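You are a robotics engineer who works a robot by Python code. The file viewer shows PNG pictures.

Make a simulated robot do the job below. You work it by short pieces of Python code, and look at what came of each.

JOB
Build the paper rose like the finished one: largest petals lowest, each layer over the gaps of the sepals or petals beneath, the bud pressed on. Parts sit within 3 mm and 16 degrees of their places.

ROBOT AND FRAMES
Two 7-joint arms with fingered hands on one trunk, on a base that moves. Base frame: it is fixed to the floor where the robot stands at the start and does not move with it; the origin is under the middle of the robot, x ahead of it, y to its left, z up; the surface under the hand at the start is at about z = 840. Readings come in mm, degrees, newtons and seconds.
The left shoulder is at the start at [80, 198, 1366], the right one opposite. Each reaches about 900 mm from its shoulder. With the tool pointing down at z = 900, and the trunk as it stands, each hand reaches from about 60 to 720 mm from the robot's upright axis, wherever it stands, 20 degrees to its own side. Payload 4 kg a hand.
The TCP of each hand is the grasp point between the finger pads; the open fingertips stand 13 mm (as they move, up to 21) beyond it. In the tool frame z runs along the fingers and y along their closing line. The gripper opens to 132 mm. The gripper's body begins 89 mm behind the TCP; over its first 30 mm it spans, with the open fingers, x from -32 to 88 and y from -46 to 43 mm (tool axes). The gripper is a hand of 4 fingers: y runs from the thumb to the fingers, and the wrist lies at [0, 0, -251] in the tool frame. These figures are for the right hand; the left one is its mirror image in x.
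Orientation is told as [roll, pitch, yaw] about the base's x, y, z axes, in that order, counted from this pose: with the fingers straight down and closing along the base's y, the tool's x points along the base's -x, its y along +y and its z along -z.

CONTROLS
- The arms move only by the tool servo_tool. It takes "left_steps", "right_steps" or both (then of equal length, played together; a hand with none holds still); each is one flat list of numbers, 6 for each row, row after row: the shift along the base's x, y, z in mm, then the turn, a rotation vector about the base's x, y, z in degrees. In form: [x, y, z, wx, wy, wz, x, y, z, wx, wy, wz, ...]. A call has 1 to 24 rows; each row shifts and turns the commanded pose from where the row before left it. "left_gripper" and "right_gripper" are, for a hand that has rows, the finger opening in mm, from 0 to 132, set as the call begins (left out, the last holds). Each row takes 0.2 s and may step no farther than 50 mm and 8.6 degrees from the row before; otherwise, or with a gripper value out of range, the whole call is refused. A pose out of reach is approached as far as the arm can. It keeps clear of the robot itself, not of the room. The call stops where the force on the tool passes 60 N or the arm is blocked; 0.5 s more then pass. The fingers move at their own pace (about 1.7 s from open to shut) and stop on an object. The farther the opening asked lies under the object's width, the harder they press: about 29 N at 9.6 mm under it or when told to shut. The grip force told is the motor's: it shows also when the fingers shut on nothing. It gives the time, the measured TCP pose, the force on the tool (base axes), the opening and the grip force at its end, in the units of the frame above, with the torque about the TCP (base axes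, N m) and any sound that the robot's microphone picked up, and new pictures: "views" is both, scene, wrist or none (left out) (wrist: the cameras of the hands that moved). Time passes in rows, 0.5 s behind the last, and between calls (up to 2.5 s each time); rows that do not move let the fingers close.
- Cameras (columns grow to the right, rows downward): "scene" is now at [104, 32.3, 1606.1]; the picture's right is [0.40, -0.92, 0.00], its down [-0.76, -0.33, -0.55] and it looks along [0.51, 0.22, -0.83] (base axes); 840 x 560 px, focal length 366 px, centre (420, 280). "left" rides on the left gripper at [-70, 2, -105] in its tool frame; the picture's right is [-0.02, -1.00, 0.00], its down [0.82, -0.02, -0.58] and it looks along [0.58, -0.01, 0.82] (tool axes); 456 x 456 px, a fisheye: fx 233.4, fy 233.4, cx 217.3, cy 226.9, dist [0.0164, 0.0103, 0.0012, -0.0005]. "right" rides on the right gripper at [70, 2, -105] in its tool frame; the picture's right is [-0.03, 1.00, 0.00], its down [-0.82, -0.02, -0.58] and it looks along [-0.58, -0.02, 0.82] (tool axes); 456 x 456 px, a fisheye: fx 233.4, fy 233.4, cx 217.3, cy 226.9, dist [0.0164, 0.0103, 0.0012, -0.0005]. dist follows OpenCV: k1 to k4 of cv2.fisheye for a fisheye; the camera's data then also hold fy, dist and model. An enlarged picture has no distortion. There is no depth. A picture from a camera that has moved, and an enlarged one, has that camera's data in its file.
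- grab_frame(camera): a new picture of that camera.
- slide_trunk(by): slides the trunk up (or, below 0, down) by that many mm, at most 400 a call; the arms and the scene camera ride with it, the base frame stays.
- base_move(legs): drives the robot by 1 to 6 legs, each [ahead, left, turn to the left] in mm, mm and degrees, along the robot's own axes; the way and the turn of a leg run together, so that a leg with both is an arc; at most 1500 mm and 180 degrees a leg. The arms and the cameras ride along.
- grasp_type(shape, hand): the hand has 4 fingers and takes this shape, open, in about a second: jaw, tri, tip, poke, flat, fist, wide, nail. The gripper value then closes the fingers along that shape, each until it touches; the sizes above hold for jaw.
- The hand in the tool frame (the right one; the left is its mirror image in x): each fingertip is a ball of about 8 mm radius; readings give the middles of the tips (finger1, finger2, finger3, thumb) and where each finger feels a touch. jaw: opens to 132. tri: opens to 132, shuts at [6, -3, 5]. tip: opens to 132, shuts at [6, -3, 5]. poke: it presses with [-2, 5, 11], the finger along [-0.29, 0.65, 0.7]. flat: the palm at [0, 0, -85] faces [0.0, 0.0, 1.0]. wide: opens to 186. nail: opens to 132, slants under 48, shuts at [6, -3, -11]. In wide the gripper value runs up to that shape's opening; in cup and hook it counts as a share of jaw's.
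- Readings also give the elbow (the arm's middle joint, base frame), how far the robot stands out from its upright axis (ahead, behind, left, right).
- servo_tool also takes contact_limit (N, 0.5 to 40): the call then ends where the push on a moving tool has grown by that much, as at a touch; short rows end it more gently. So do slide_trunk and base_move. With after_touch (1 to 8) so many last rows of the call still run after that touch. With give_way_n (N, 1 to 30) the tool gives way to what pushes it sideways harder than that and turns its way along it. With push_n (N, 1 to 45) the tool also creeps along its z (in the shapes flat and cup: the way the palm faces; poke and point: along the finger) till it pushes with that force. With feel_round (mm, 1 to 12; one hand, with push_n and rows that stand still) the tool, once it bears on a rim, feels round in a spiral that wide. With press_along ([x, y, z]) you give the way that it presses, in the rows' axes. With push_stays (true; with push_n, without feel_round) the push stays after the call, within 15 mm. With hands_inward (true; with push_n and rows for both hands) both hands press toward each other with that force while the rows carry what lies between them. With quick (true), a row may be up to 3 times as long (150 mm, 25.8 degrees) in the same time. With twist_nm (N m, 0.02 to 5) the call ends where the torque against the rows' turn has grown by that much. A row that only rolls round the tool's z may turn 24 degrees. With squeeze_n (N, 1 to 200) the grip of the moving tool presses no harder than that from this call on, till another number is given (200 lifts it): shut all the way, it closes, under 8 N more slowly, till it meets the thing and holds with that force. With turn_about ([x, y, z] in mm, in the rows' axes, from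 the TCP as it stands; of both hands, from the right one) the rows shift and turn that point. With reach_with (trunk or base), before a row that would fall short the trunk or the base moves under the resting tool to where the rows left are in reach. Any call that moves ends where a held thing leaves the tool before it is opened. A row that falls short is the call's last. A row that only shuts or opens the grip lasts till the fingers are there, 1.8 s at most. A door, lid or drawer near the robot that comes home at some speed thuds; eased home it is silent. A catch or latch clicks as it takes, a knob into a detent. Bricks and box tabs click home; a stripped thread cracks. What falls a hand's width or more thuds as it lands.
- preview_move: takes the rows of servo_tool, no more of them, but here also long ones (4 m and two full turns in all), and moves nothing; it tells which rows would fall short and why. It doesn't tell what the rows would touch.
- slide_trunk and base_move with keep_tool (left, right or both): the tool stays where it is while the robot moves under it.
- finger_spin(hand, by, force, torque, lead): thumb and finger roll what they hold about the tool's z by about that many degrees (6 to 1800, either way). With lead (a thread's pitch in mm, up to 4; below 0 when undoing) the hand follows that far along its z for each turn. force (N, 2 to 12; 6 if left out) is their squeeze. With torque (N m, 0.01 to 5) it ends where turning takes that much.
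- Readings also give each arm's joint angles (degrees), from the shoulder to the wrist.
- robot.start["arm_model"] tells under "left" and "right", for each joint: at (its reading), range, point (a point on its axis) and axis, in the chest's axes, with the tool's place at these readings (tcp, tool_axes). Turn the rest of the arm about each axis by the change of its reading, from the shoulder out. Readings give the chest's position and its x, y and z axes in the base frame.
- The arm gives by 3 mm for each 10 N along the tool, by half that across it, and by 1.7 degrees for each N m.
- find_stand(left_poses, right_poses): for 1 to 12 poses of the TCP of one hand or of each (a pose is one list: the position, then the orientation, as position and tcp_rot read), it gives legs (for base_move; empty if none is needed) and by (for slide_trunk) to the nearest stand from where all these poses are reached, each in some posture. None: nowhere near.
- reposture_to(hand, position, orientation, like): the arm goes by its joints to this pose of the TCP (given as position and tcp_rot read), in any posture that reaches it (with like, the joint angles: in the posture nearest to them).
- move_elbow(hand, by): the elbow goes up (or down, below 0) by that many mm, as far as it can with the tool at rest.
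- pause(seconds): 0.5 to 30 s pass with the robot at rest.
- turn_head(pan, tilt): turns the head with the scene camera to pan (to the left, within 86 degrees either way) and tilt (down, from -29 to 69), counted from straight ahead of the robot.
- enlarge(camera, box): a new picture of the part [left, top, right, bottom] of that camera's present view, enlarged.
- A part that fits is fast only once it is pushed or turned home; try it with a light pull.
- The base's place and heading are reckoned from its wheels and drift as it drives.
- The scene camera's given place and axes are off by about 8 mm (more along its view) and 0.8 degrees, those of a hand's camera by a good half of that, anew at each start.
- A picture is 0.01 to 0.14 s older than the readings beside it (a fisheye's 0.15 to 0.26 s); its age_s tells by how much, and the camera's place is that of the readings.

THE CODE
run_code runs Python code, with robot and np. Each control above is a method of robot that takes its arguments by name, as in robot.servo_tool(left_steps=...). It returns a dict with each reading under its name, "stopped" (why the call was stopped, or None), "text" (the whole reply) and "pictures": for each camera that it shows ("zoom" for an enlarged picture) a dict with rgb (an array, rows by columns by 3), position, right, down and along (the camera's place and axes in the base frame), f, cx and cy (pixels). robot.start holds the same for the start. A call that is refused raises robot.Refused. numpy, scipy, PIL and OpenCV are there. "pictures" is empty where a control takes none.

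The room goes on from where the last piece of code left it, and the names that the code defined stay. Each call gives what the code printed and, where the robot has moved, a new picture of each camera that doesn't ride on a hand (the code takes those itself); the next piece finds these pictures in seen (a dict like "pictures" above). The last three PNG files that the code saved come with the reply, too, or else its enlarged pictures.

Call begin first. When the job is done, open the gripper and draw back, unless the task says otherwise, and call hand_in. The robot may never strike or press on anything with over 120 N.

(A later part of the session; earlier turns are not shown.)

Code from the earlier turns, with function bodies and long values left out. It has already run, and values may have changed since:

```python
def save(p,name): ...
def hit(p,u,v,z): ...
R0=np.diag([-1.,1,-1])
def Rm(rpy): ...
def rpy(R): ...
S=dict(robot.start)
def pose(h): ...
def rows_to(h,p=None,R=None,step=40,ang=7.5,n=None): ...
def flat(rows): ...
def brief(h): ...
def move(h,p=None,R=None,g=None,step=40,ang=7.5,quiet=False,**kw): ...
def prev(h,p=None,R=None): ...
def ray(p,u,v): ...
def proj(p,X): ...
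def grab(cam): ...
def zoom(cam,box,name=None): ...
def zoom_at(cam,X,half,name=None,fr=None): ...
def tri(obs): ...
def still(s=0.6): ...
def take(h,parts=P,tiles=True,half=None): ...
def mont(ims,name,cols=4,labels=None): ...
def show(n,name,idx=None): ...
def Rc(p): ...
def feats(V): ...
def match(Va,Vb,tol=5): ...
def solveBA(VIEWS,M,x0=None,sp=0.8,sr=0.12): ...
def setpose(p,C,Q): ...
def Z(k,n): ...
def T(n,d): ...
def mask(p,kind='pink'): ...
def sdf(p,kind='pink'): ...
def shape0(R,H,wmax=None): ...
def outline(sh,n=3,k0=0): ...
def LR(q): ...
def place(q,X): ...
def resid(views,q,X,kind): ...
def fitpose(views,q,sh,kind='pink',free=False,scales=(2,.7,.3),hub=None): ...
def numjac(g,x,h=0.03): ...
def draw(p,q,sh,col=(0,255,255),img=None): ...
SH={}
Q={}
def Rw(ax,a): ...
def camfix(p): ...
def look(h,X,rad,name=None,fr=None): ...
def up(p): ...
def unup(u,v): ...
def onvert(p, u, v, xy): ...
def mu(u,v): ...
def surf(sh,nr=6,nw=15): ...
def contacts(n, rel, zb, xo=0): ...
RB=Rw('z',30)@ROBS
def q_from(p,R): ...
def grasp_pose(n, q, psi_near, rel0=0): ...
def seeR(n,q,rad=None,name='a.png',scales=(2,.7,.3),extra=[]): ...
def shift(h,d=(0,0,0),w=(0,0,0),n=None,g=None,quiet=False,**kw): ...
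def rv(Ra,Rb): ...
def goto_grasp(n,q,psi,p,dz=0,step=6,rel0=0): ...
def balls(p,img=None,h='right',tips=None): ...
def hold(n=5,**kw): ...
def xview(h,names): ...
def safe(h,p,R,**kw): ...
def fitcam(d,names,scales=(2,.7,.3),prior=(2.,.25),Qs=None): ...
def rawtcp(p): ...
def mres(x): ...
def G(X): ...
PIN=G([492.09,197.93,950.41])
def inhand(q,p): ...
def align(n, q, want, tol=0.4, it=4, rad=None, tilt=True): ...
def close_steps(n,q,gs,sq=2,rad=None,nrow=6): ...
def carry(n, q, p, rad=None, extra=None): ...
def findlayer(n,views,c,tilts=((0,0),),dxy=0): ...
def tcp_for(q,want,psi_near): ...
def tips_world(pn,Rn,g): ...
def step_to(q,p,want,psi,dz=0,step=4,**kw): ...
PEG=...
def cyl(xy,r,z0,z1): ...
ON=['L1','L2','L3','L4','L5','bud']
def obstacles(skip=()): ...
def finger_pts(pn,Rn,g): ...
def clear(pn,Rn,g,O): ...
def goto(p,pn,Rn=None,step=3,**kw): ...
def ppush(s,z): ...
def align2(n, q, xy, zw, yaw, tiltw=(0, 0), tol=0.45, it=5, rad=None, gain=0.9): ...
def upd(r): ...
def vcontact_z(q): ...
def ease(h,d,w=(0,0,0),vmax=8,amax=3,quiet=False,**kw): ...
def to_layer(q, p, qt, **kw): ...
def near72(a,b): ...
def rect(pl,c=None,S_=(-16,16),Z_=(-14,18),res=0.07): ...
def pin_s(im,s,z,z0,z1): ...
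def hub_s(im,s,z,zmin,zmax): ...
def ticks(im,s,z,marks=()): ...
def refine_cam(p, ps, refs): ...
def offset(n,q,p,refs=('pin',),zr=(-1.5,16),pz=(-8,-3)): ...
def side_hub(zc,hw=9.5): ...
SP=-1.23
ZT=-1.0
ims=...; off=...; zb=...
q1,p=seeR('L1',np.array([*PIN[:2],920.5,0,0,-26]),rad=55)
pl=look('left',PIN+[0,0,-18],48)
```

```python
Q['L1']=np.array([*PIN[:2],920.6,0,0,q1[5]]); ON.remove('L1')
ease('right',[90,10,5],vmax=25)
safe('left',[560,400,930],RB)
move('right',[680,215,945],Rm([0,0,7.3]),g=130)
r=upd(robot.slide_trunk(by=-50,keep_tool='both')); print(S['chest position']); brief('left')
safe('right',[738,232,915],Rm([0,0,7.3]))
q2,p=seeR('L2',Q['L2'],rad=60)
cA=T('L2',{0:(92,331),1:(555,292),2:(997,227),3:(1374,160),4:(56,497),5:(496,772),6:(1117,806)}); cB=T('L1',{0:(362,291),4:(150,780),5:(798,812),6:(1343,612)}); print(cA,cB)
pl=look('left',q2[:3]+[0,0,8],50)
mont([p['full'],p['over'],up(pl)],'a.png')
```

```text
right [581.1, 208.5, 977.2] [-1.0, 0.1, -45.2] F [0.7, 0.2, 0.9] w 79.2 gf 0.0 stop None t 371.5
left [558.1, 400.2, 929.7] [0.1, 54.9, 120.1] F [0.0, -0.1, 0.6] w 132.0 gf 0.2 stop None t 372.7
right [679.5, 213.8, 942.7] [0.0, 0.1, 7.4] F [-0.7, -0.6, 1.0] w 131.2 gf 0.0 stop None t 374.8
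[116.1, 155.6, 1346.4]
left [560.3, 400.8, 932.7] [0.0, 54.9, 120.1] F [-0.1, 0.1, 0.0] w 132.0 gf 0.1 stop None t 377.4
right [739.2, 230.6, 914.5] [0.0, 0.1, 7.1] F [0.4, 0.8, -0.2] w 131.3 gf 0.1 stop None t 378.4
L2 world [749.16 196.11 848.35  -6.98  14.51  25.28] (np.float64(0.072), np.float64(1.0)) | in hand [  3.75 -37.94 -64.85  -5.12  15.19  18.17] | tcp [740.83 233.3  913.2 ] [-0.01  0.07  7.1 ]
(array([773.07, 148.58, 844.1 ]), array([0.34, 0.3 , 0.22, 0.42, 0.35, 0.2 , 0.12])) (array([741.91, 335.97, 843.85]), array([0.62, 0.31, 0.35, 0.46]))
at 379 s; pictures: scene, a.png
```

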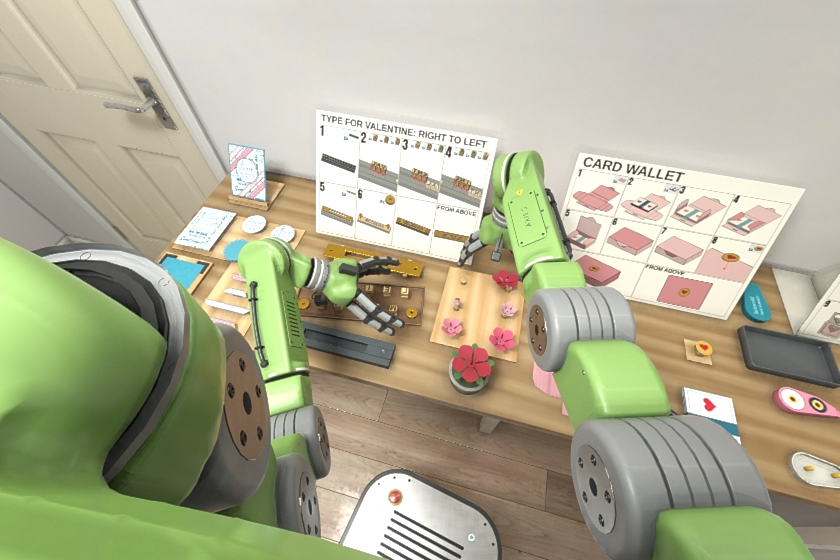

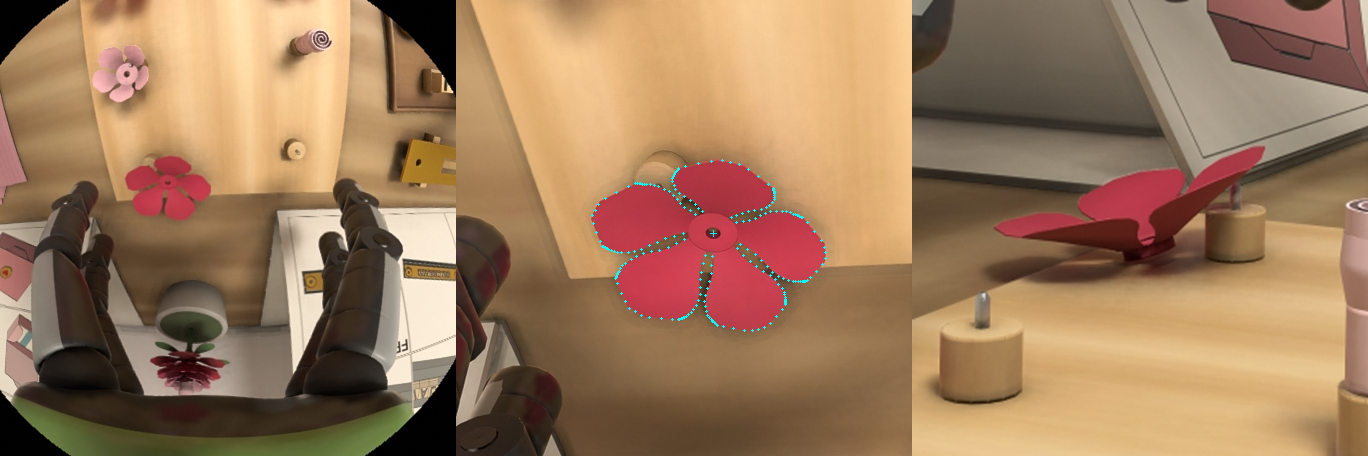

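```python
r=upd(robot.slide_trunk(by=-35,keep_tool='both')); print(S['chest position']); brief('left')
Rn=Rm([0,0,10]); G_=131.3
def notch_ball(q,a,rr,zz):
    k=np.round((a-q[5]-36)/72); t=np.radians(36+72*k); return place(q,np.array([[rr*np.cos(t),rr*np.sin(t),zz]]))[0]
def tcp_ball(b,Rn,sx,sy,g): return np.array(b)-Rn@np.array([sx*18,sy*(g/2+8),5.2])
b0=notch_ball(Q['L2'],277,33.8,8.4); print(b0)
O=obstacles(['L2']); dirp=np.array([np.cos(np.radians(102)),np.sin(np.radians(102)),0])
for s,dz in((-4,2),(10,0),(25,-1.5)):
    pn=tcp_ball(b0+dirp*s+[0,0,dz],Rn,-1,-1,G_); print(s,pn.round(1),clear(pn,Rn,G_,O),tips_world(pn,Rn,G_).tolist())
prev('right',pn,Rn)
pn=tcp_ball(b0-dirp*5+[0,0,25],Rn,-1,-1,G_); safe('right',pn,Rn,step=8)
q2,p=seeR('L2',q2,rad=60)
b0=notch_ball(q2,277,33.8,8.4)
goto(p,tcp_ball(b0-dirp*4+[0,0,1.8],Rn,-1,-1,G_),Rn)
q2,p=seeR('L2',q2,rad=60); print(S['right_mean force'])
pl=look('left',q2[:3]+[0,0,8],50)
mont([p['full'],balls(p,p['over']),up(dict(rgb=balls(pl)))],'a.png')
```

```text
[116.9, 155.7, 1315.4]
left [560.3, 399.8, 933.1] [0.0, 54.8, 120.1] F [-1.2, -0.5, 0.5] w 132.0 gf 0.0 stop None t 380.3
[756.32390791 163.47381019 860.19134231]
-4 [726.6 229.  867.4] (4.2, 'pegL1') [[696.1, 298.4, 862.4], [721.7, 153.3, 862.4], [731.6, 304.6, 862.4], [757.2, 159.6, 862.4]]
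10 [723.7 242.7 865.4] (7.0, 'pegL2') [[693.2, 312.1, 860.4], [718.8, 167.0, 860.4], [728.7, 318.3, 860.4], [754.2, 173.3, 860.4]]
25 [720.6 257.3 863.9] (3.3, 'pegL2') [[690.1, 326.7, 858.9], [715.7, 181.7, 858.9], [725.5, 333.0, 858.9], [751.1, 187.9, 858.9]]
every row is in reach
right fingertips at the last pose, as now bent (base frame): [[690.0, 327.0, 858.0], [725.0, 333.0, 858.0], [751.0, 190.0, 859.0], [716.0, 183.0, 858.0]]
right [725.9, 229.6, 889.6] [-0.1, -0.1, 10.3] F [0.3, -0.2, -0.7] w 131.3 gf 0.0 stop None t 381.6
L2 world [749.62 195.89 849.29  -6.94  14.51  25.25] (np.float64(0.065), np.float64(0.99)) | in hand [ 16.87 -37.3  -40.33  -4.23  15.59  15.09] | tcp [726.38 229.64 889.57] [-0.03 -0.08 10.17]
right [728.1, 227.9, 868.3] [-0.1, 0.0, 10.3] F [-0.4, -0.6, -0.1] w 131.3 gf 0.0 stop None t 384.0
L2 world [749.92 195.44 849.36  -7.01  14.49  25.32] (np.float64(0.092), np.float64(0.99)) | in hand [ 16.41 -35.84 -19.41  -4.22  15.58  15.15] | tcp [727.4  227.85 868.67] [-0.12 -0.08 10.19]
[0.08, 0.05, 0.33]
at 385 s; pictures: scene, a.png
```

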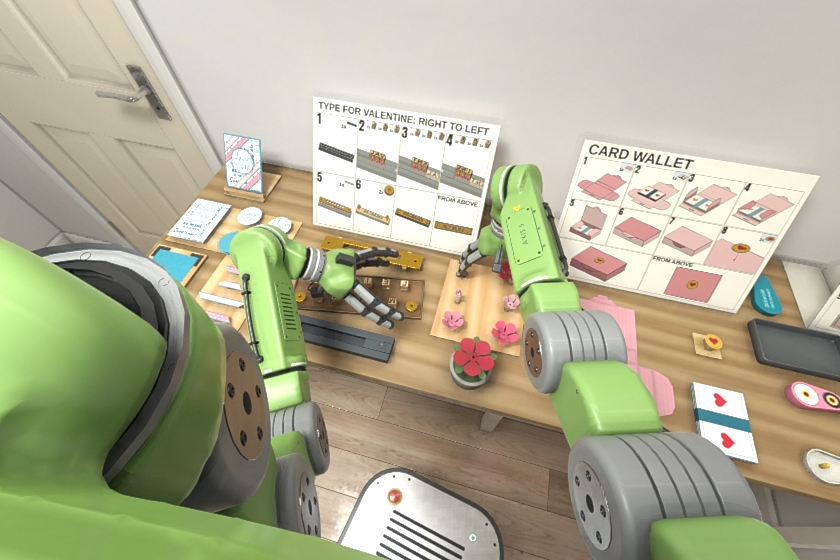

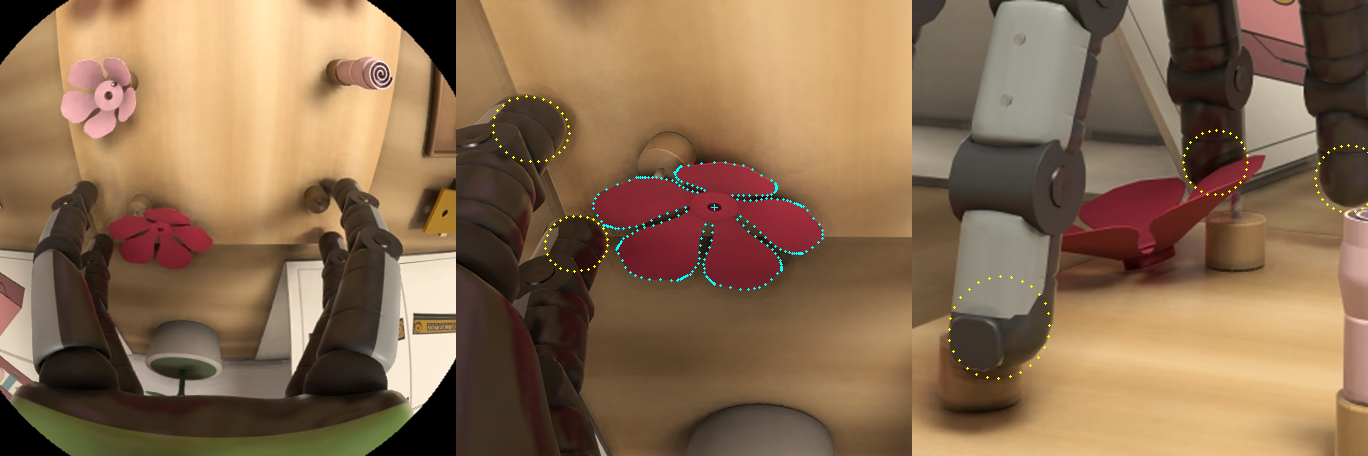

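```python
ims=[]; bstart=b0.copy()
for i in range(7):
    b=notch_ball(q2,277,33.8,8.4)+dirp*4+[0,0,1.8]
    pn=tcp_ball(b,Rn,-1,-1,G_); c=clear(pn,Rn,G_,O)
    if c[0]<1.5: print('tight',c); break
    goto(p,pn,Rn,step=1,quiet=True)
    q2,p=seeR('L2',q2,rad=55,scales=(4,2,.7,.3)); print('   pin r',np.linalg.norm(PEG['L2']-q2[:2]).round(1),c,S['right_mean force'])
    ims.append(balls(p,p['over']))
    if np.linalg.norm(PEG['L2']-q2[:2])>38 or q2[0]>757: break
mont(ims,'a.png')
```

```text
L2 world [748.51 199.23 849.16 -16.87  -0.38  30.79] (np.float64(0.082), np.float64(0.95)) | in hand [ 15.94 -41.66 -17.09 -16.76   2.42  20.79] | tcp [725.63 237.49 866.34] [0.08 0.13 9.99]
   pin r 22.7 (9.4, 'pegL1') [-0.21, -0.14, 0.16]
L2 world [748.43 201.78 849.5  -26.5   -2.44  32.  ] (np.float64(0.076), np.float64(0.96)) | in hand [ 16.53 -45.94 -23.67 -26.63   1.98  22.03] | tcp [724.31 244.15 873.31] [0.11 0.2  9.93]
   pin r 24.6 (10.2, 'pegL2') [0.1, 0.28, -0.17]
L2 world [746.21 204.04 848.79  -9.71   2.02  32.5 ] (np.float64(0.075), np.float64(0.96)) | in hand [ 14.61 -48.09 -31.38  -8.98   3.85  22.58] | tcp [723.39 248.99 879.94] [-0.23 -0.18  9.95]
   pin r 25.3 (9.9, 'pegL2') [0.3, -0.11, -0.22]
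L2 world [747.72 205.51 849.59   1.61  16.58  25.12] (np.float64(0.104), np.float64(0.88)) | in hand [ 15.25 -45.11 -19.83   4.23  16.07  15.1 ] | tcp [724.89 247.2  869.6 ] [ 0.24 -0.02  9.98]
   pin r 27.3 (6.8, 'pegL2') [-0.28, 0.5, -0.16]
L2 world [759.05 198.76 854.94  49.6   23.65  20.42] (np.float64(0.47), np.float64(0.47)) | in hand [ 29.02 -52.13  -5.81  53.2   14.66  10.25] | tcp [721.3  244.99 860.51] [-0.2  -0.12 10.14]
   pin r 30.5 (5.5, 'pegL2') [1.16, -0.68, 1.47]
at 399 s; pictures: scene, a.png
```

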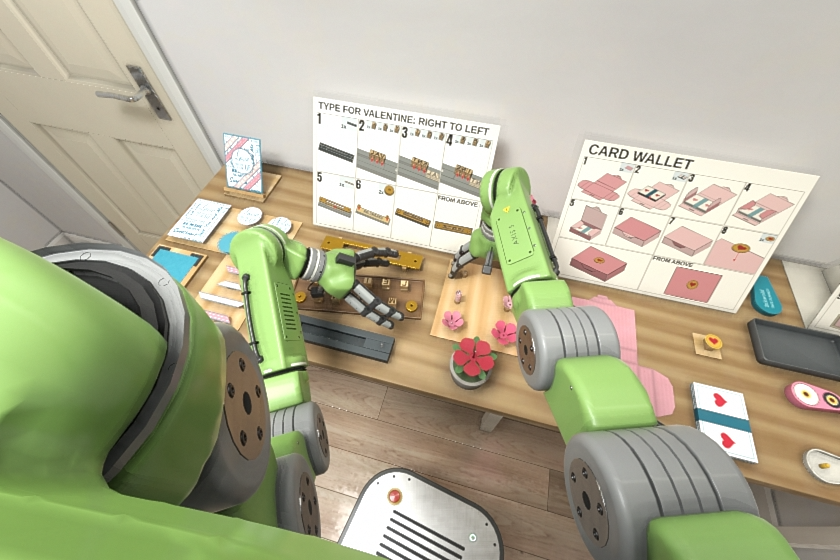

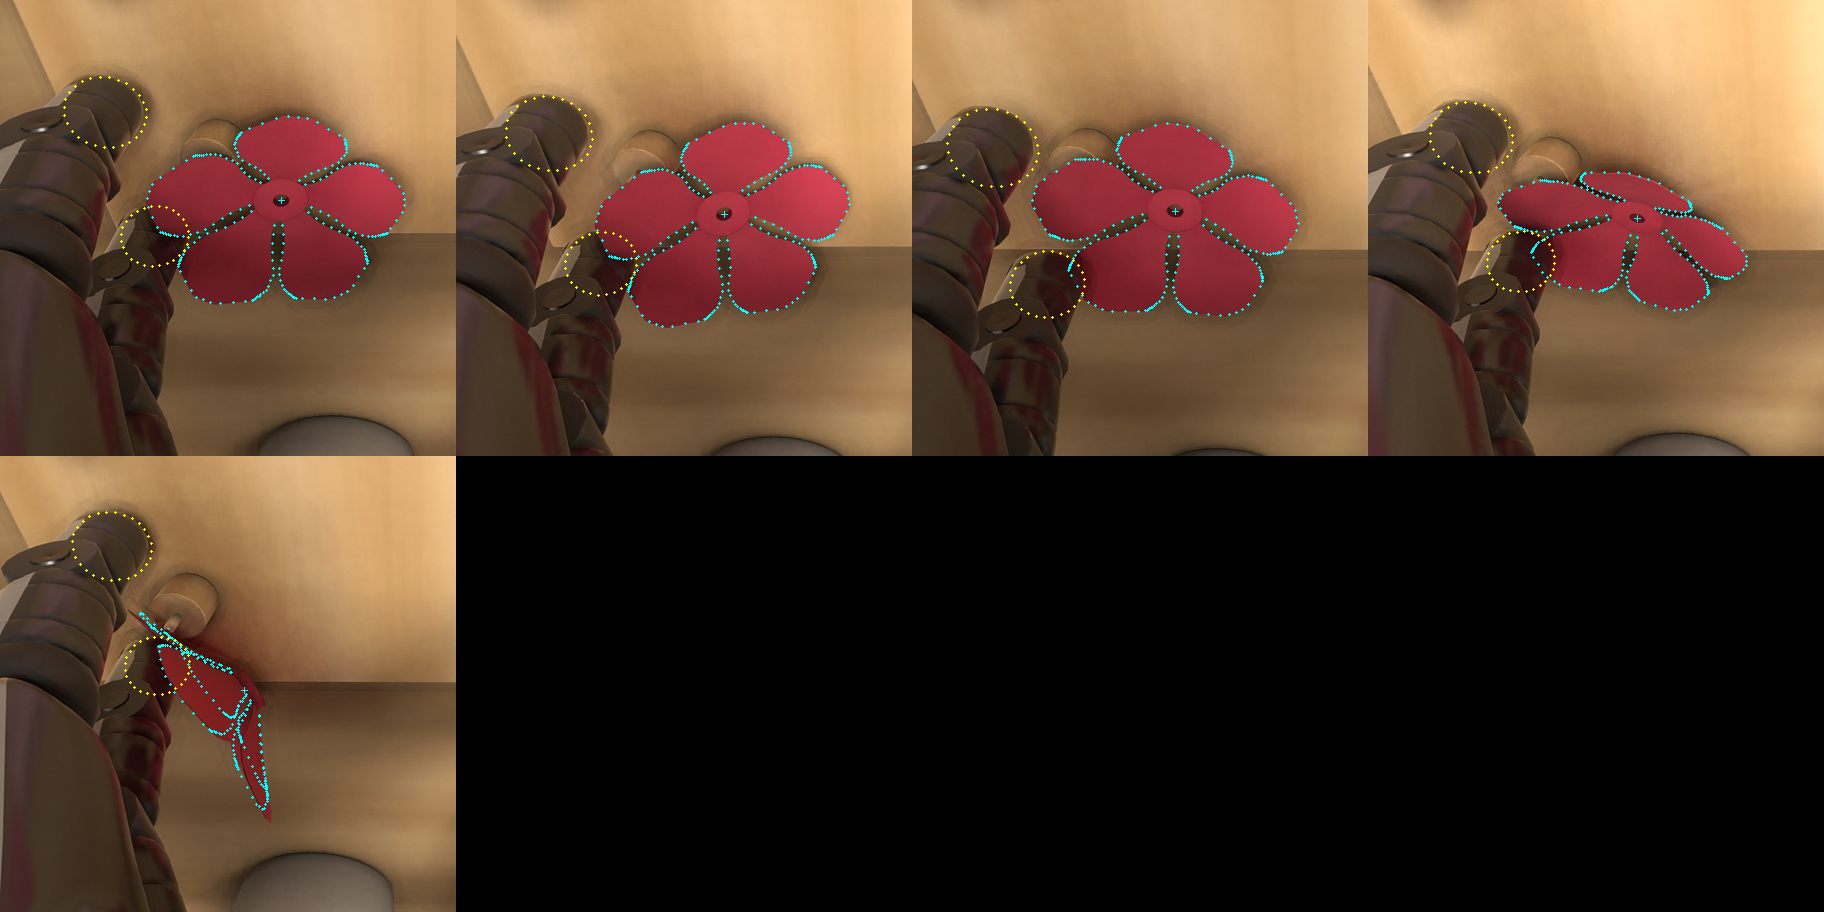

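```python
still(); pl=look('left',[757,195,860],50); p=look('right',[757,195,858],50)
ps=zoom_at('scene',[757,195,858],30)
mont([p['rgb'],up(dict(rgb=balls(pl)))],'a.png'); print(S['right_mean force'],S.get('right_touch'),tips_world(*pose('right'),G_))
```

```text
[1.33, -0.72, 2.31] [None, None, [-15.7, -71.0, 10.0], None] [[690.5 313.4 854.9]
 [716.5 168.4 855.7]
 [725.9 319.7 854.9]
 [752.  174.8 855.7]]
at 400 s; pictures: scene, a.png
```

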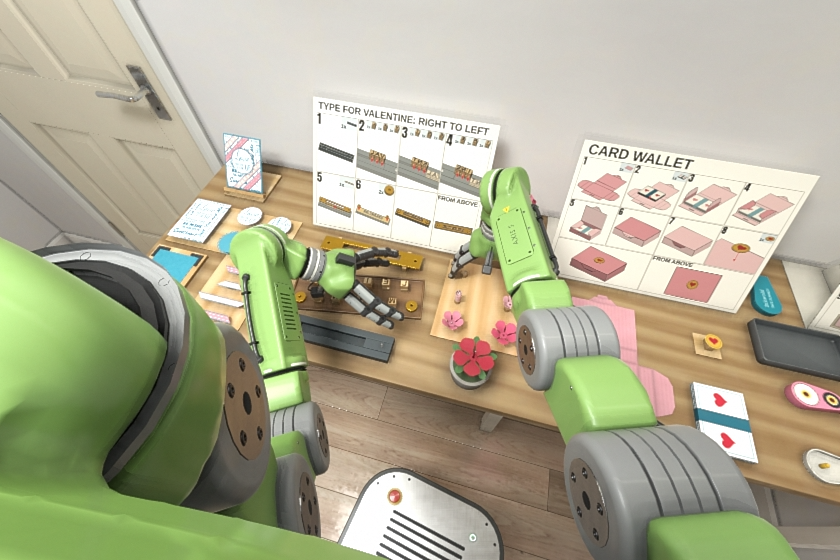

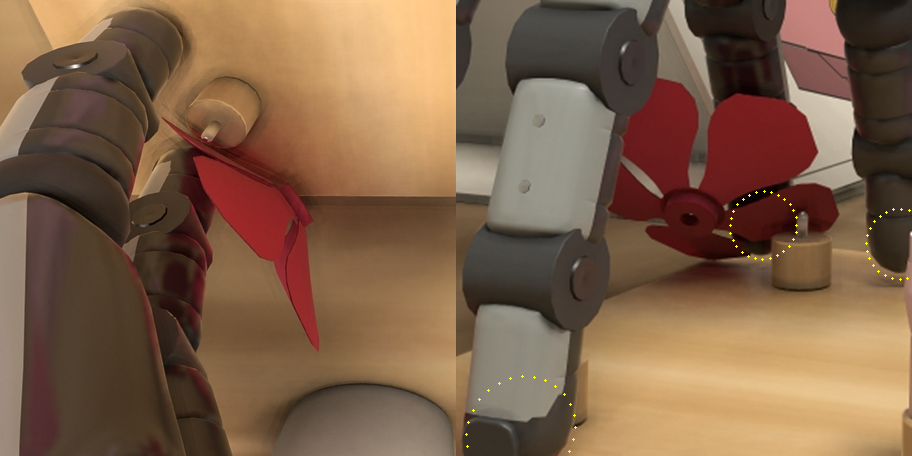

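```python
ims=[]
for i in range(4):
    shift('right',[0.3,0.3,3],n=8,quiet=True)
    q2,p=seeR('L2',q2,rad=55,scales=(6,4,2,.7,.3)); print(S['right_mean force']); ims.append(balls(p,p['over']))
pl=look('left',[752,200,858],50)
mont(ims+[up(pl)],'a.png',cols=3)
```

```text
L2 world [746.08 206.35 864.53  44.01  27.1   22.07] (np.float64(0.822), np.float64(0.26)) | in hand [ 18.2  -42.03   0.42  48.04  19.08  12.09] | tcp [720.88 244.59 864.1 ] [ 0.   -0.02  9.97]
[0.13, 0.0, 0.27]
L2 world [754.09 203.33 844.11  36.94  38.12  24.39] (np.float64(1.039), np.float64(0.25)) | in hand [ 26.02 -46.5  -24.    42.98  31.09  14.37] | tcp [720.39 244.58 868.15] [ 0.03  0.02 10.02]
[0.01, -0.04, 0.14]
L2 world [754.69 202.8  843.2   37.83  38.62  24.16] (np.float64(1.163), np.float64(0.23)) | in hand [ 26.17 -47.38 -27.05  43.96  31.47  14.14] | tcp [720.67 244.9  870.25] [ 0.01 -0.02 10.01]
[-0.23, -0.1, -0.42]
L2 world [753.2  202.76 844.23  38.18  39.33  23.73] (np.float64(1.104), np.float64(0.22)) | in hand [ 25.28 -46.29 -30.39  44.41  32.08  13.68] | tcp [720.25 243.92 874.64] [ 0.04 -0.01 10.03]
[-0.32, 0.14, 0.08]
at 410 s; pictures: scene, a.png
```

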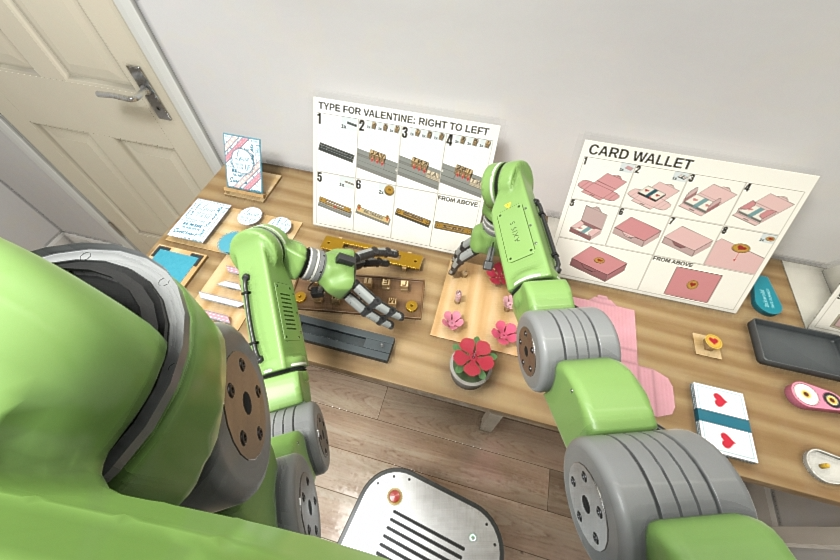

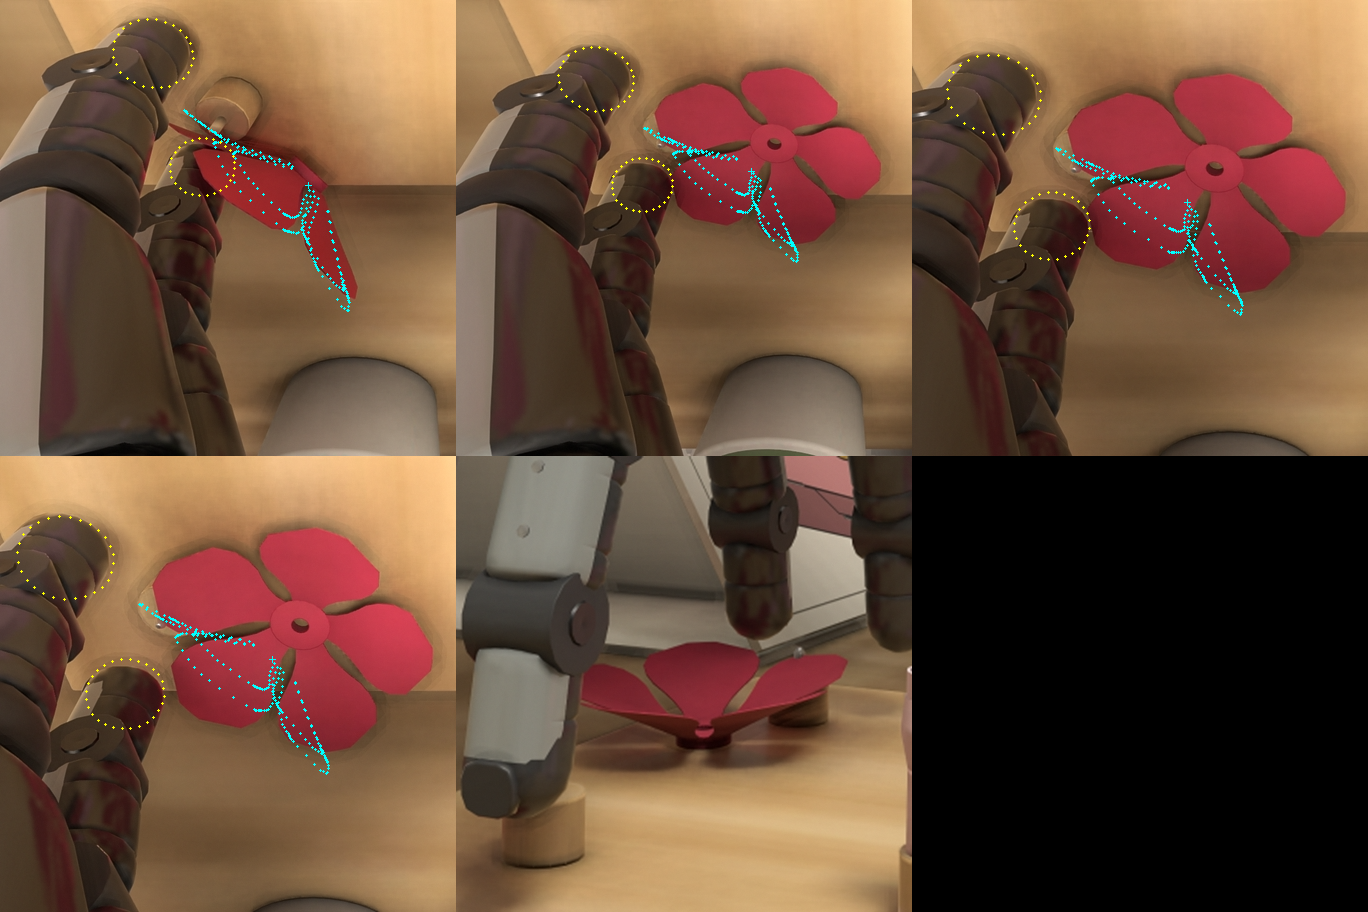

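```python
c=hit(p,300,625-456,847.8); print(c)
shift('right',[0,0,30],n=5)
still(); p=look('right',c+[0,0,5],48)
q2,_,st=findlayer('L2',[p],c); print(q2.round(2),st)
q2,p=seeR('L2',q2)
Q['L2']=q2.copy()
def hull(n):
    R=np.hypot(*SH[n][-1,:2]); H=SH[n][-1,2]
    r=np.hypot(SH[n][:,0],SH[n][:,1]); rw=7.0+(R-7.0)*0.74; zw=np.interp(rw,r,SH[n][:,2])
    a=np.radians(30.2); return np.array([[7*np.cos(.5),7*np.sin(.5),-.3],[rw*np.cos(a),rw*np.sin(a),zw-.8],[SH[n][-1,0],SH[n][-1,1],H-.6]])
def hsurf(n):
    h=hull(n); t=np.linspace(0,1,40)[:,None]; E=np.vstack([h[0]*(1-t)+h[1]*t,h[1]*(1-t)+h[2]*t])
    Pn=(E[:,None]*np.stack([np.ones(31),np.linspace(-1,1,31),np.ones(31)],1)[None]).reshape(-1,3)
    return np.vstack([Pn@Rw('z',72*k).T for k in range(5)])
HS={n:hsurf(n) for n in ['L1','L2','L3','L4','L5']}
def hcontact(n,zV,zC):
    X=HS[n]@Rw('z',90).T; out=[]
    for sy,zb in((1,zV),(-1,zC)):
        d2=64-(X[:,0]-18)**2-(X[:,2]-zb)**2; ok=d2>0; y=sy*X[ok,1]+np.sqrt(d2[ok]); k=y.argmax(); c=np.array([18,sy*y[k],zb])
        out.append((round(y[k],2),((X[ok][k]-c)/8).round(2),X[ok][k].round(1)))
    return out
for n in HS:
    h=hull(n); print(n,h.round(1).tolist()); o=hcontact(n,h[1,2]+1.2,h[2,2]+0.8); print('   ',o,'g',round(o[0][0]+o[1][0]-16,1),'hub y',round((o[1][0]-o[0][0])/2,2))
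O=obstacles(['L2'])
for k in range(-6,8):
    ps=q2[5]+18+36*k
    if -75<ps<135:
        sgn=1 if k%2==0 else -1
        Rk=Rm([0,0,ps]); pn=np.array([q2[0],q2[1],863.5])+Rk@np.array([0,3.6*sgn,0]); print(round(ps,1),'V at','-y' if sgn>0 else '+y',clear(pn,Rk,58,O),clear(pn,Rk,49,O))
mont([p['over']],'a.png')
```

```text
[738.12829957 210.49480668 847.8       ]
right [720.5, 243.5, 902.6] [0.0, 0.0, 10.0] F [-0.5, -0.7, 0.5] w 131.7 gf 0.0 stop None t 411.5
[738.36 211.09 847.39  -2.29   0.06  22.71] (np.float64(0.068), np.float64(0.99))
L2 world [738.3  211.1  847.45  -2.26   0.12  22.74] (np.float64(0.068), np.float64(1.0)) | in hand [ 11.56 -35.77 -55.21  -2.23   0.5   12.74] | tcp [720.72 244.3  902.67] [ 0.02  0.01 10.  ]
L1 [[6.1, 3.4, -0.3], [26.0, 15.1, 4.3], [38.0, 3.7, 6.2]]
    [(np.float64(34.59), array([-0.72, -0.69, -0.09]), array([12.2, 29.1,  4.8])), (np.float64(40.82), array([ 0.17,  0.98, -0.1 ]), array([ 19.3, -33. ,   6.2]))] g 59.4 hub y 3.11
L2 [[6.1, 3.4, -0.3], [22.9, 13.3, 8.2], [33.1, 3.2, 11.0]]
    [(np.float64(29.45), array([-0.72, -0.69, -0.11]), array([12.3, 23.9,  8.5])), (np.float64(36.6), array([-0.14,  0.98, -0.1 ]), array([ 16.9, -28.7,  11. ]))] g 50.0 hub y 3.58
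L3 [[6.1, 3.4, -0.3], [19.8, 11.5, 10.8], [28.3, 2.8, 14.4]]
    [(np.float64(24.46), array([-0.34, -0.93, -0.15]), array([15.2, 17. , 10.8])), (np.float64(31.63), array([-0.45,  0.89, -0.1 ]), array([ 14.4, -24.5,  14.4]))] g 40.1 hub y 3.58
L4 [[6.1, 3.4, -0.3], [16.5, 9.6, 11.5], [23.3, 2.3, 15.4]]
    [(np.float64(20.47), array([-0.46, -0.89, -0.06]), array([14.3, 13.4, 12.2])), (np.float64(25.55), array([-0.59,  0.8 , -0.1 ]), array([ 13.3, -19.1,  15.4]))] g 30.0 hub y 2.54
L5 [[6.1, 3.4, -0.3], [13.3, 7.7, 10.4], [18.2, 1.8, 14.0]]
    [(np.float64(15.99), array([-0.55, -0.83,  0.08]), array([13.6,  9.3, 12.2])), (np.float64(19.1), array([-0.73,  0.68, -0.1 ]), array([ 12.2, -13.7,  14. ]))] g 19.1 hub y 1.56
-67.3 V at +y (-3.6, 'L5') (0.5, 'L5')
-31.3 V at -y (-3.8, 'pegL2') (-4.7, 'pegL2')
4.7 V at +y (1.9, 'pegL2') (-0.9, 'pegL2')
40.7 V at -y (1.1, 'pegL2') (-2.6, 'pegL2')
76.7 V at +y (12.9, 'L5') (14.4, 'L5')
112.7 V at -y (-3.6, 'L5') (0.5, 'L5')
at 413 s; pictures: scene, a.png
```

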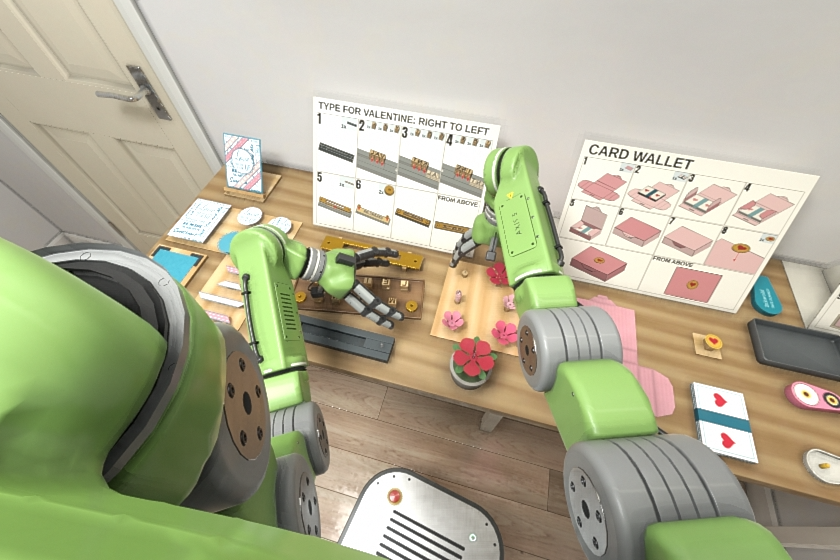

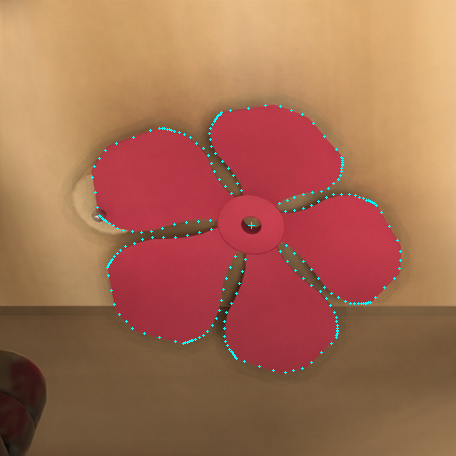

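```python
def align3(n,q,want,psi,tol=0.3,it=5,rad=None,gain=0.9,qtilt=None):
    for i in range(it+1):
        q,p=seeR(n,q,rad=rad); pt,Rt=p['tcpm']
        qq=q.copy()
        if qtilt is not None: qq[3:5]=qtilt
        pn,Rn=tcp_for(qq,want,psi); wv=rv(Rn,Rt)
        if abs(wv).max()<0.6: wv*=0; pn=q[:3]-Rt@R0@np.array(want[:3])
        d=pn-pt; dh=R0@Rt.T@d
        if (abs(dh[1])<tol and abs(dh[0])<tol*1.7 and abs(dh[2])<tol*1.4 and not wv.any()) or i==it: break
        shift('right',d*gain,wv,n=max(2,int(np.ceil(np.linalg.norm(d)/2)),int(np.ceil(np.linalg.norm(wv)/2))),quiet=True)
    print('left over (hand)',dh.round(2),wv.round(2),'F',S['right_mean force'])
    return q,p
W2=[0,4.0,-15.9,2.7,0,18]
pn,Rn=tcp_for(q2,W2,77); print(pn,rpy(Rn),clear(pn,Rn,60,O))
shift('right',[0,0,20],n=2)
safe('right',pn+[0,0,55],Rn,g=62)
safe('right',pn+[0,0,24],Rn,step=8)
q2,p=seeR('L2',q2,rad=52)
step_to(q2,p,W2,77,dz=10)
q2,p=seeR('L2',q2,rad=52)
step_to(q2,p,W2,77,dz=0,step=2)
q2,p=align3('L2',q2,W2,77,rad=52)
pl=look('left',q2[:3]+[0,0,8],55)
mont([p['full'],balls(p,p['over']),up(dict(rgb=balls(pl)))],'a.png')
```

```text
[741.49507134 210.99248087 863.52684249] [-3.10217951  2.22314455 76.72872708] (13.2, 'L5')
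right [720.0, 244.4, 926.0] [0.0, -0.1, 10.0] F [0.0, 0.7, -0.2] w 131.7 gf 0.1 stop None t 413.6
right [744.1, 210.1, 917.5] [-2.7, 2.1, 76.6] F [-1.1, -0.7, 0.2] w 62.2 gf 0.1 stop None t 415.9
right [741.6, 213.1, 886.0] [-3.4, 2.4, 76.7] F [0.6, 0.5, -0.7] w 62.2 gf 0.1 stop None t 417.1
L2 world [738.75 211.36 847.71  -2.43   0.17  22.79] (np.float64(0.101), np.float64(0.99)) | in hand [ -0.1    4.72 -37.73   3.03  -0.05 -53.79] | tcp [741.54 212.47 885.61] [-3.43  2.45 76.57]
delta [  0.42  -1.16 -11.83] [0.12 0.32 0.2 ]
right [741.0, 211.3, 875.5] [-3.5, 2.4, 77.1] F [0.8, -0.3, -0.1] w 62.2 gf 0.1 stop None t 418.5
L2 world [738.92 210.46 848.33  -2.47   0.02  22.64] (np.float64(0.104), np.float64(0.99)) | in hand [  0.55   3.79 -26.85   2.9   -0.04 -54.37] | tcp [741.18 210.56 875.35] [-3.43  2.45 76.99]
delta [  0.91  -0.16 -10.94] [ 0.08  0.17 -0.37]
right [741.9, 211.9, 863.1] [-2.9, 2.2, 76.5] F [1.1, -0.3, -0.1] w 62.2 gf 0.1 stop None t 420.8
L2 world [738.1  211.56 847.77  -2.32   0.39  22.69] (np.float64(0.099), np.float64(0.97)) | in hand [ -0.1    4.15 -15.95   2.75   0.15 -53.79] | tcp [741.51 211.48 863.9 ] [-2.91  2.2  76.48]
left over (hand) [-0.1   0.15 -0.05] [-0.  0.  0.] F [-0.03, 0.06, -0.11]
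at 421 s; pictures: scene, a.png
```

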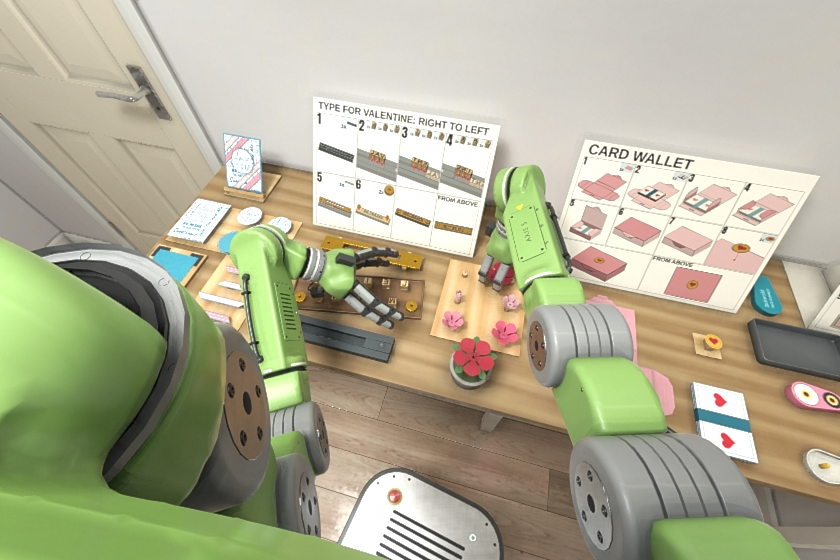

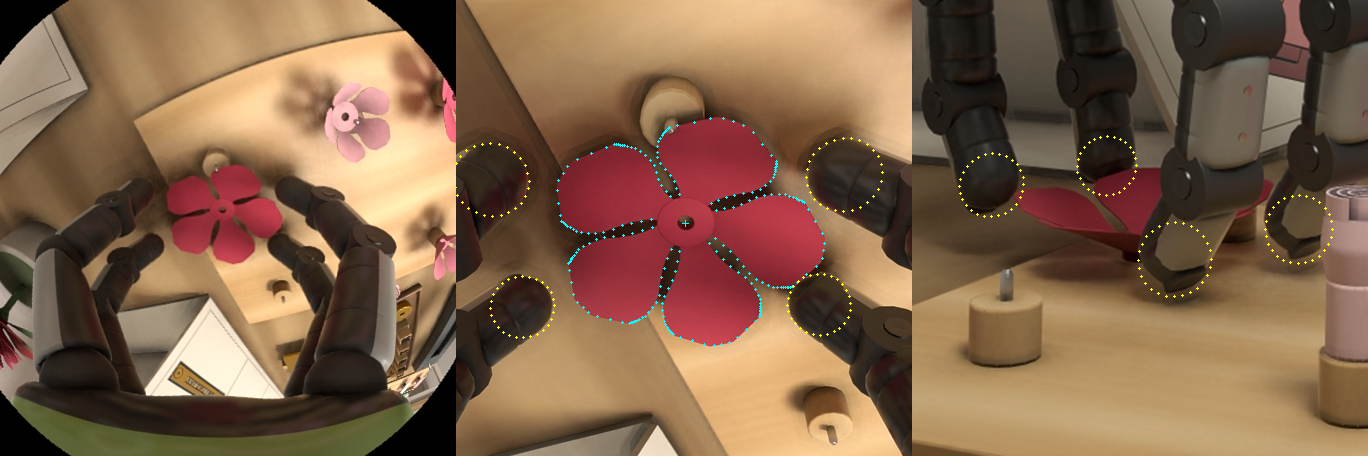

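```python
def creep_close(n,q,gs,rad,sq=1.5,maxtilt=2.0):
    ims=[]; q,p=seeR(n,q,rad=rad); ih0=inhand(q,p)
    for g in gs:
        r=hold(7,right_gripper=float(g),squeeze_n=sq)
        print('g',g,r['right_grip_width'],r['right_grip_force'],r['right_mean force'],r.get('right_touch'))
        q,p=seeR(n,q,rad=rad); ims.append(balls(p,p['over'])); ih=inhand(q,p)
        t=r.get('right_touch') or []
        if abs(ih[3:5]-ih0[3:5]).max()>maxtilt: print('TIPPED'); break
        if sum(x is not None for x in t)>=3: print('HELD'); break
    return q,p,ims
q2,p,ims=creep_close('L2',q2,(53.5,50.2,49,47.8,46.8),52)
mont(ims,'a.png')
```

```text
L2 world [738.04 211.54 847.8   -2.29   0.33  22.67] (np.float64(0.105), np.float64(0.98)) | in hand [ -0.13   4.15 -15.93   2.69   0.11 -53.81] | tcp [741.46 211.49 863.9 ] [-2.91  2.2  76.48]
g 53.5 53.7 0.2 [-0.07, -0.1, 0.14] None
L2 world [738.04 211.53 847.83  -2.35   0.23  22.64] (np.float64(0.103), np.float64(0.95)) | in hand [ -0.15   4.15 -15.95   2.58   0.14 -53.84] | tcp [741.47 211.49 863.95] [-2.91  2.19 76.48]
g 50.2 50.4 0.1 [0.05, 0.08, -0.07] None
L2 world [738.23 211.59 847.68  -2.31  -0.17  22.6 ] (np.float64(0.108), np.float64(0.95)) | in hand [ -0.03   3.99 -16.1    2.2    0.01 -53.89] | tcp [741.46 211.49 863.95] [-2.91  2.19 76.48]
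g 49 49.5 0.1 [-0.1, 0.2, 0.01] None
L2 world [738.25 211.47 847.67  -2.45   0.07  22.73] (np.float64(0.106), np.float64(0.94)) | in hand [ -0.15   3.95 -16.11   2.4    0.2  -53.75] | tcp [741.47 211.49 863.95] [-2.91  2.2  76.48]
g 47.8 48.8 0.0 [0.02, 0.0, 0.1] None
L2 world [738.16 211.57 847.7   -2.32  -0.22  22.74] (np.float64(0.113), np.float64(0.92)) | in hand [ -0.08   4.11 -16.13   2.15   0.01 -53.75] | tcp [741.52 211.49 864.  ] [-2.91  2.19 76.48]
g 46.8 46.6 0.3 [0.1, 0.03, 0.24] [[12.5, 27.7, 5.1], [-13.6, 27.4, 5.7], [-17.3, -23.8, 6.4], [16.7, -24.2, 5.2]]
L2 world [738.08 211.58 847.69  -2.33  -0.24  22.81] (np.float64(0.106), np.float64(0.94)) | in hand [ -0.09   4.19 -16.24   2.13   0.02 -53.68] | tcp [741.52 211.49 864.1 ] [-2.91  2.19 76.48]
HELD
at 433 s; pictures: scene, a.png
```

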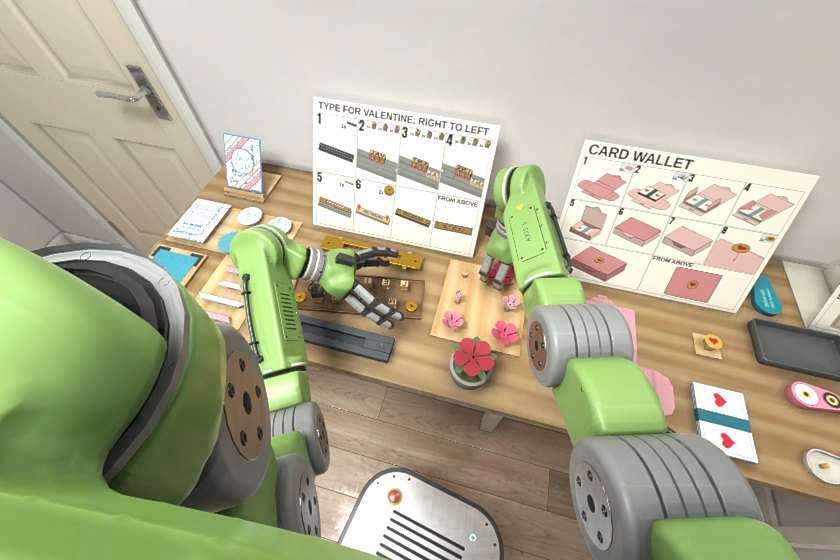

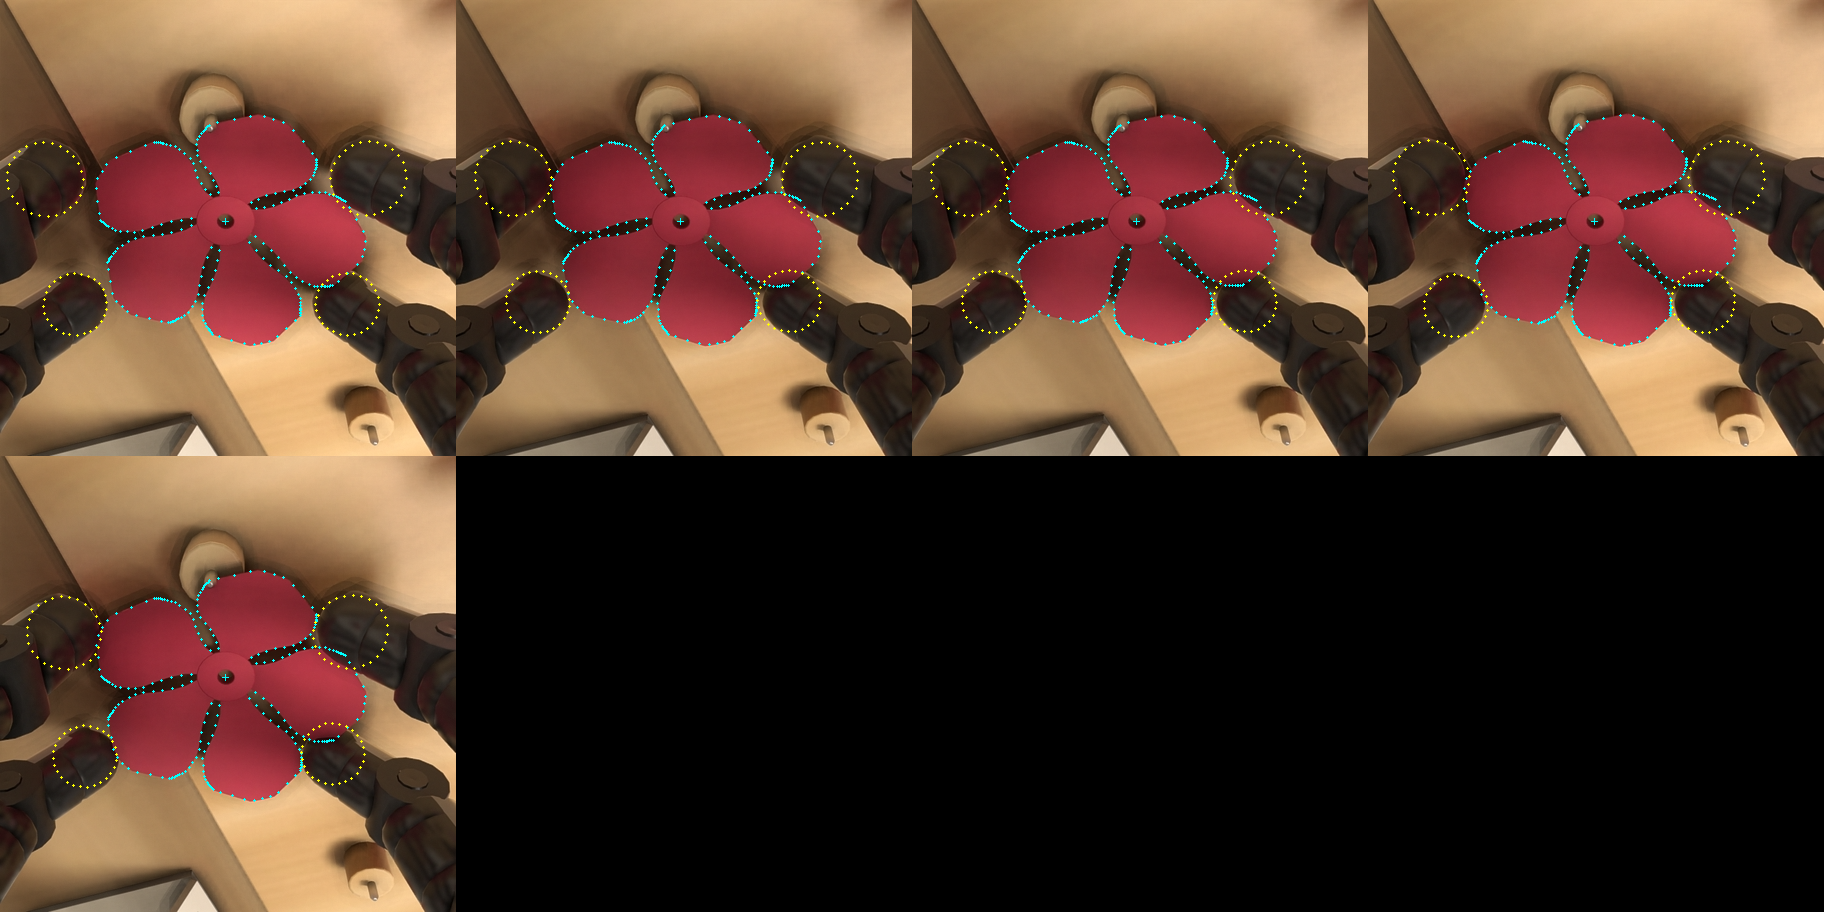

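```python
q2,p,ims=close_steps('L2',q2,(42.5,),rad=52,sq=1.3,nrow=7)
shift('right',[0,0,8],n=8)
q2,p=carry('L2',q2,p,52); print(S['right_grip_force'],S.get('right_touch')); ims.append(p['over'])
if abs(inhand(q2,p)[2]+16.2)<1.5:
    ease('right',[-25,5,45],vmax=6)
    q2,p=carry('L2',q2,p,52); print(S['right_grip_force'],S.get('right_touch')); ims.append(p['over'])
mont(ims,'a.png')
```

```text
g 42.5 47.3 1.1 [0.04, 0.22, 0.17] [[18.7, 31.9, 5.7], [-17.1, 32.2, 4.8], [-17.9, -31.9, 5.3], [17.9, -31.9, 6.1]] [[13.2, 27.4, 5.8], [-12.9, 27.2, 5.9], [-16.7, -24.6, 6.0], [15.5, -25.1, 6.0]]
L2 world [737.96 211.64 847.75  -2.04   0.25  23.03] (np.float64(0.101), np.float64(0.94)) | in hand [ -0.04   4.26 -16.06   2.67  -0.16 -53.45] | tcp [741.46 211.48 864.  ] [-2.91  2.2  76.48]
right [742.6, 210.5, 871.8] [-2.9, 2.2, 76.5] F [-0.1, -0.9, -0.2] w 47.4 gf 1.3 stop None t 437.6
L2 world [738.51 211.47 854.72  -0.92   0.06  23.3 ] (np.float64(0.117), np.float64(0.9)) | in hand [  0.37   4.27 -16.61   2.76  -1.31 -53.24] | tcp [741.9  210.95 871.52] [-2.92  2.22 76.51]
1.8 [[12.3, 27.3, 6.5], [-13.4, 26.8, 5.7], [-17.5, -24.1, 5.8], [16.0, -24.4, 7.0]]
right [717.2, 215.3, 917.7] [-3.1, 2.3, 76.5] F [0.3, 0.0, 0.2] w 47.4 gf 1.4 stop None t 441.5
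L2 world [713.75 216.26 899.52  -0.37  -0.27  23.34] (np.float64(0.214), np.float64(0.72)) | in hand [  0.96   4.33 -17.53   2.59  -1.93 -53.24] | tcp [717.02 215.2  917.28] [-2.94  2.22 76.52]
1.4 [[13.1, 27.7, 7.0], [-12.9, 26.9, 5.9], [-16.6, -25.5, 5.9], [15.2, -24.4, 7.2]]
at 443 s; pictures: scene, a.png
```

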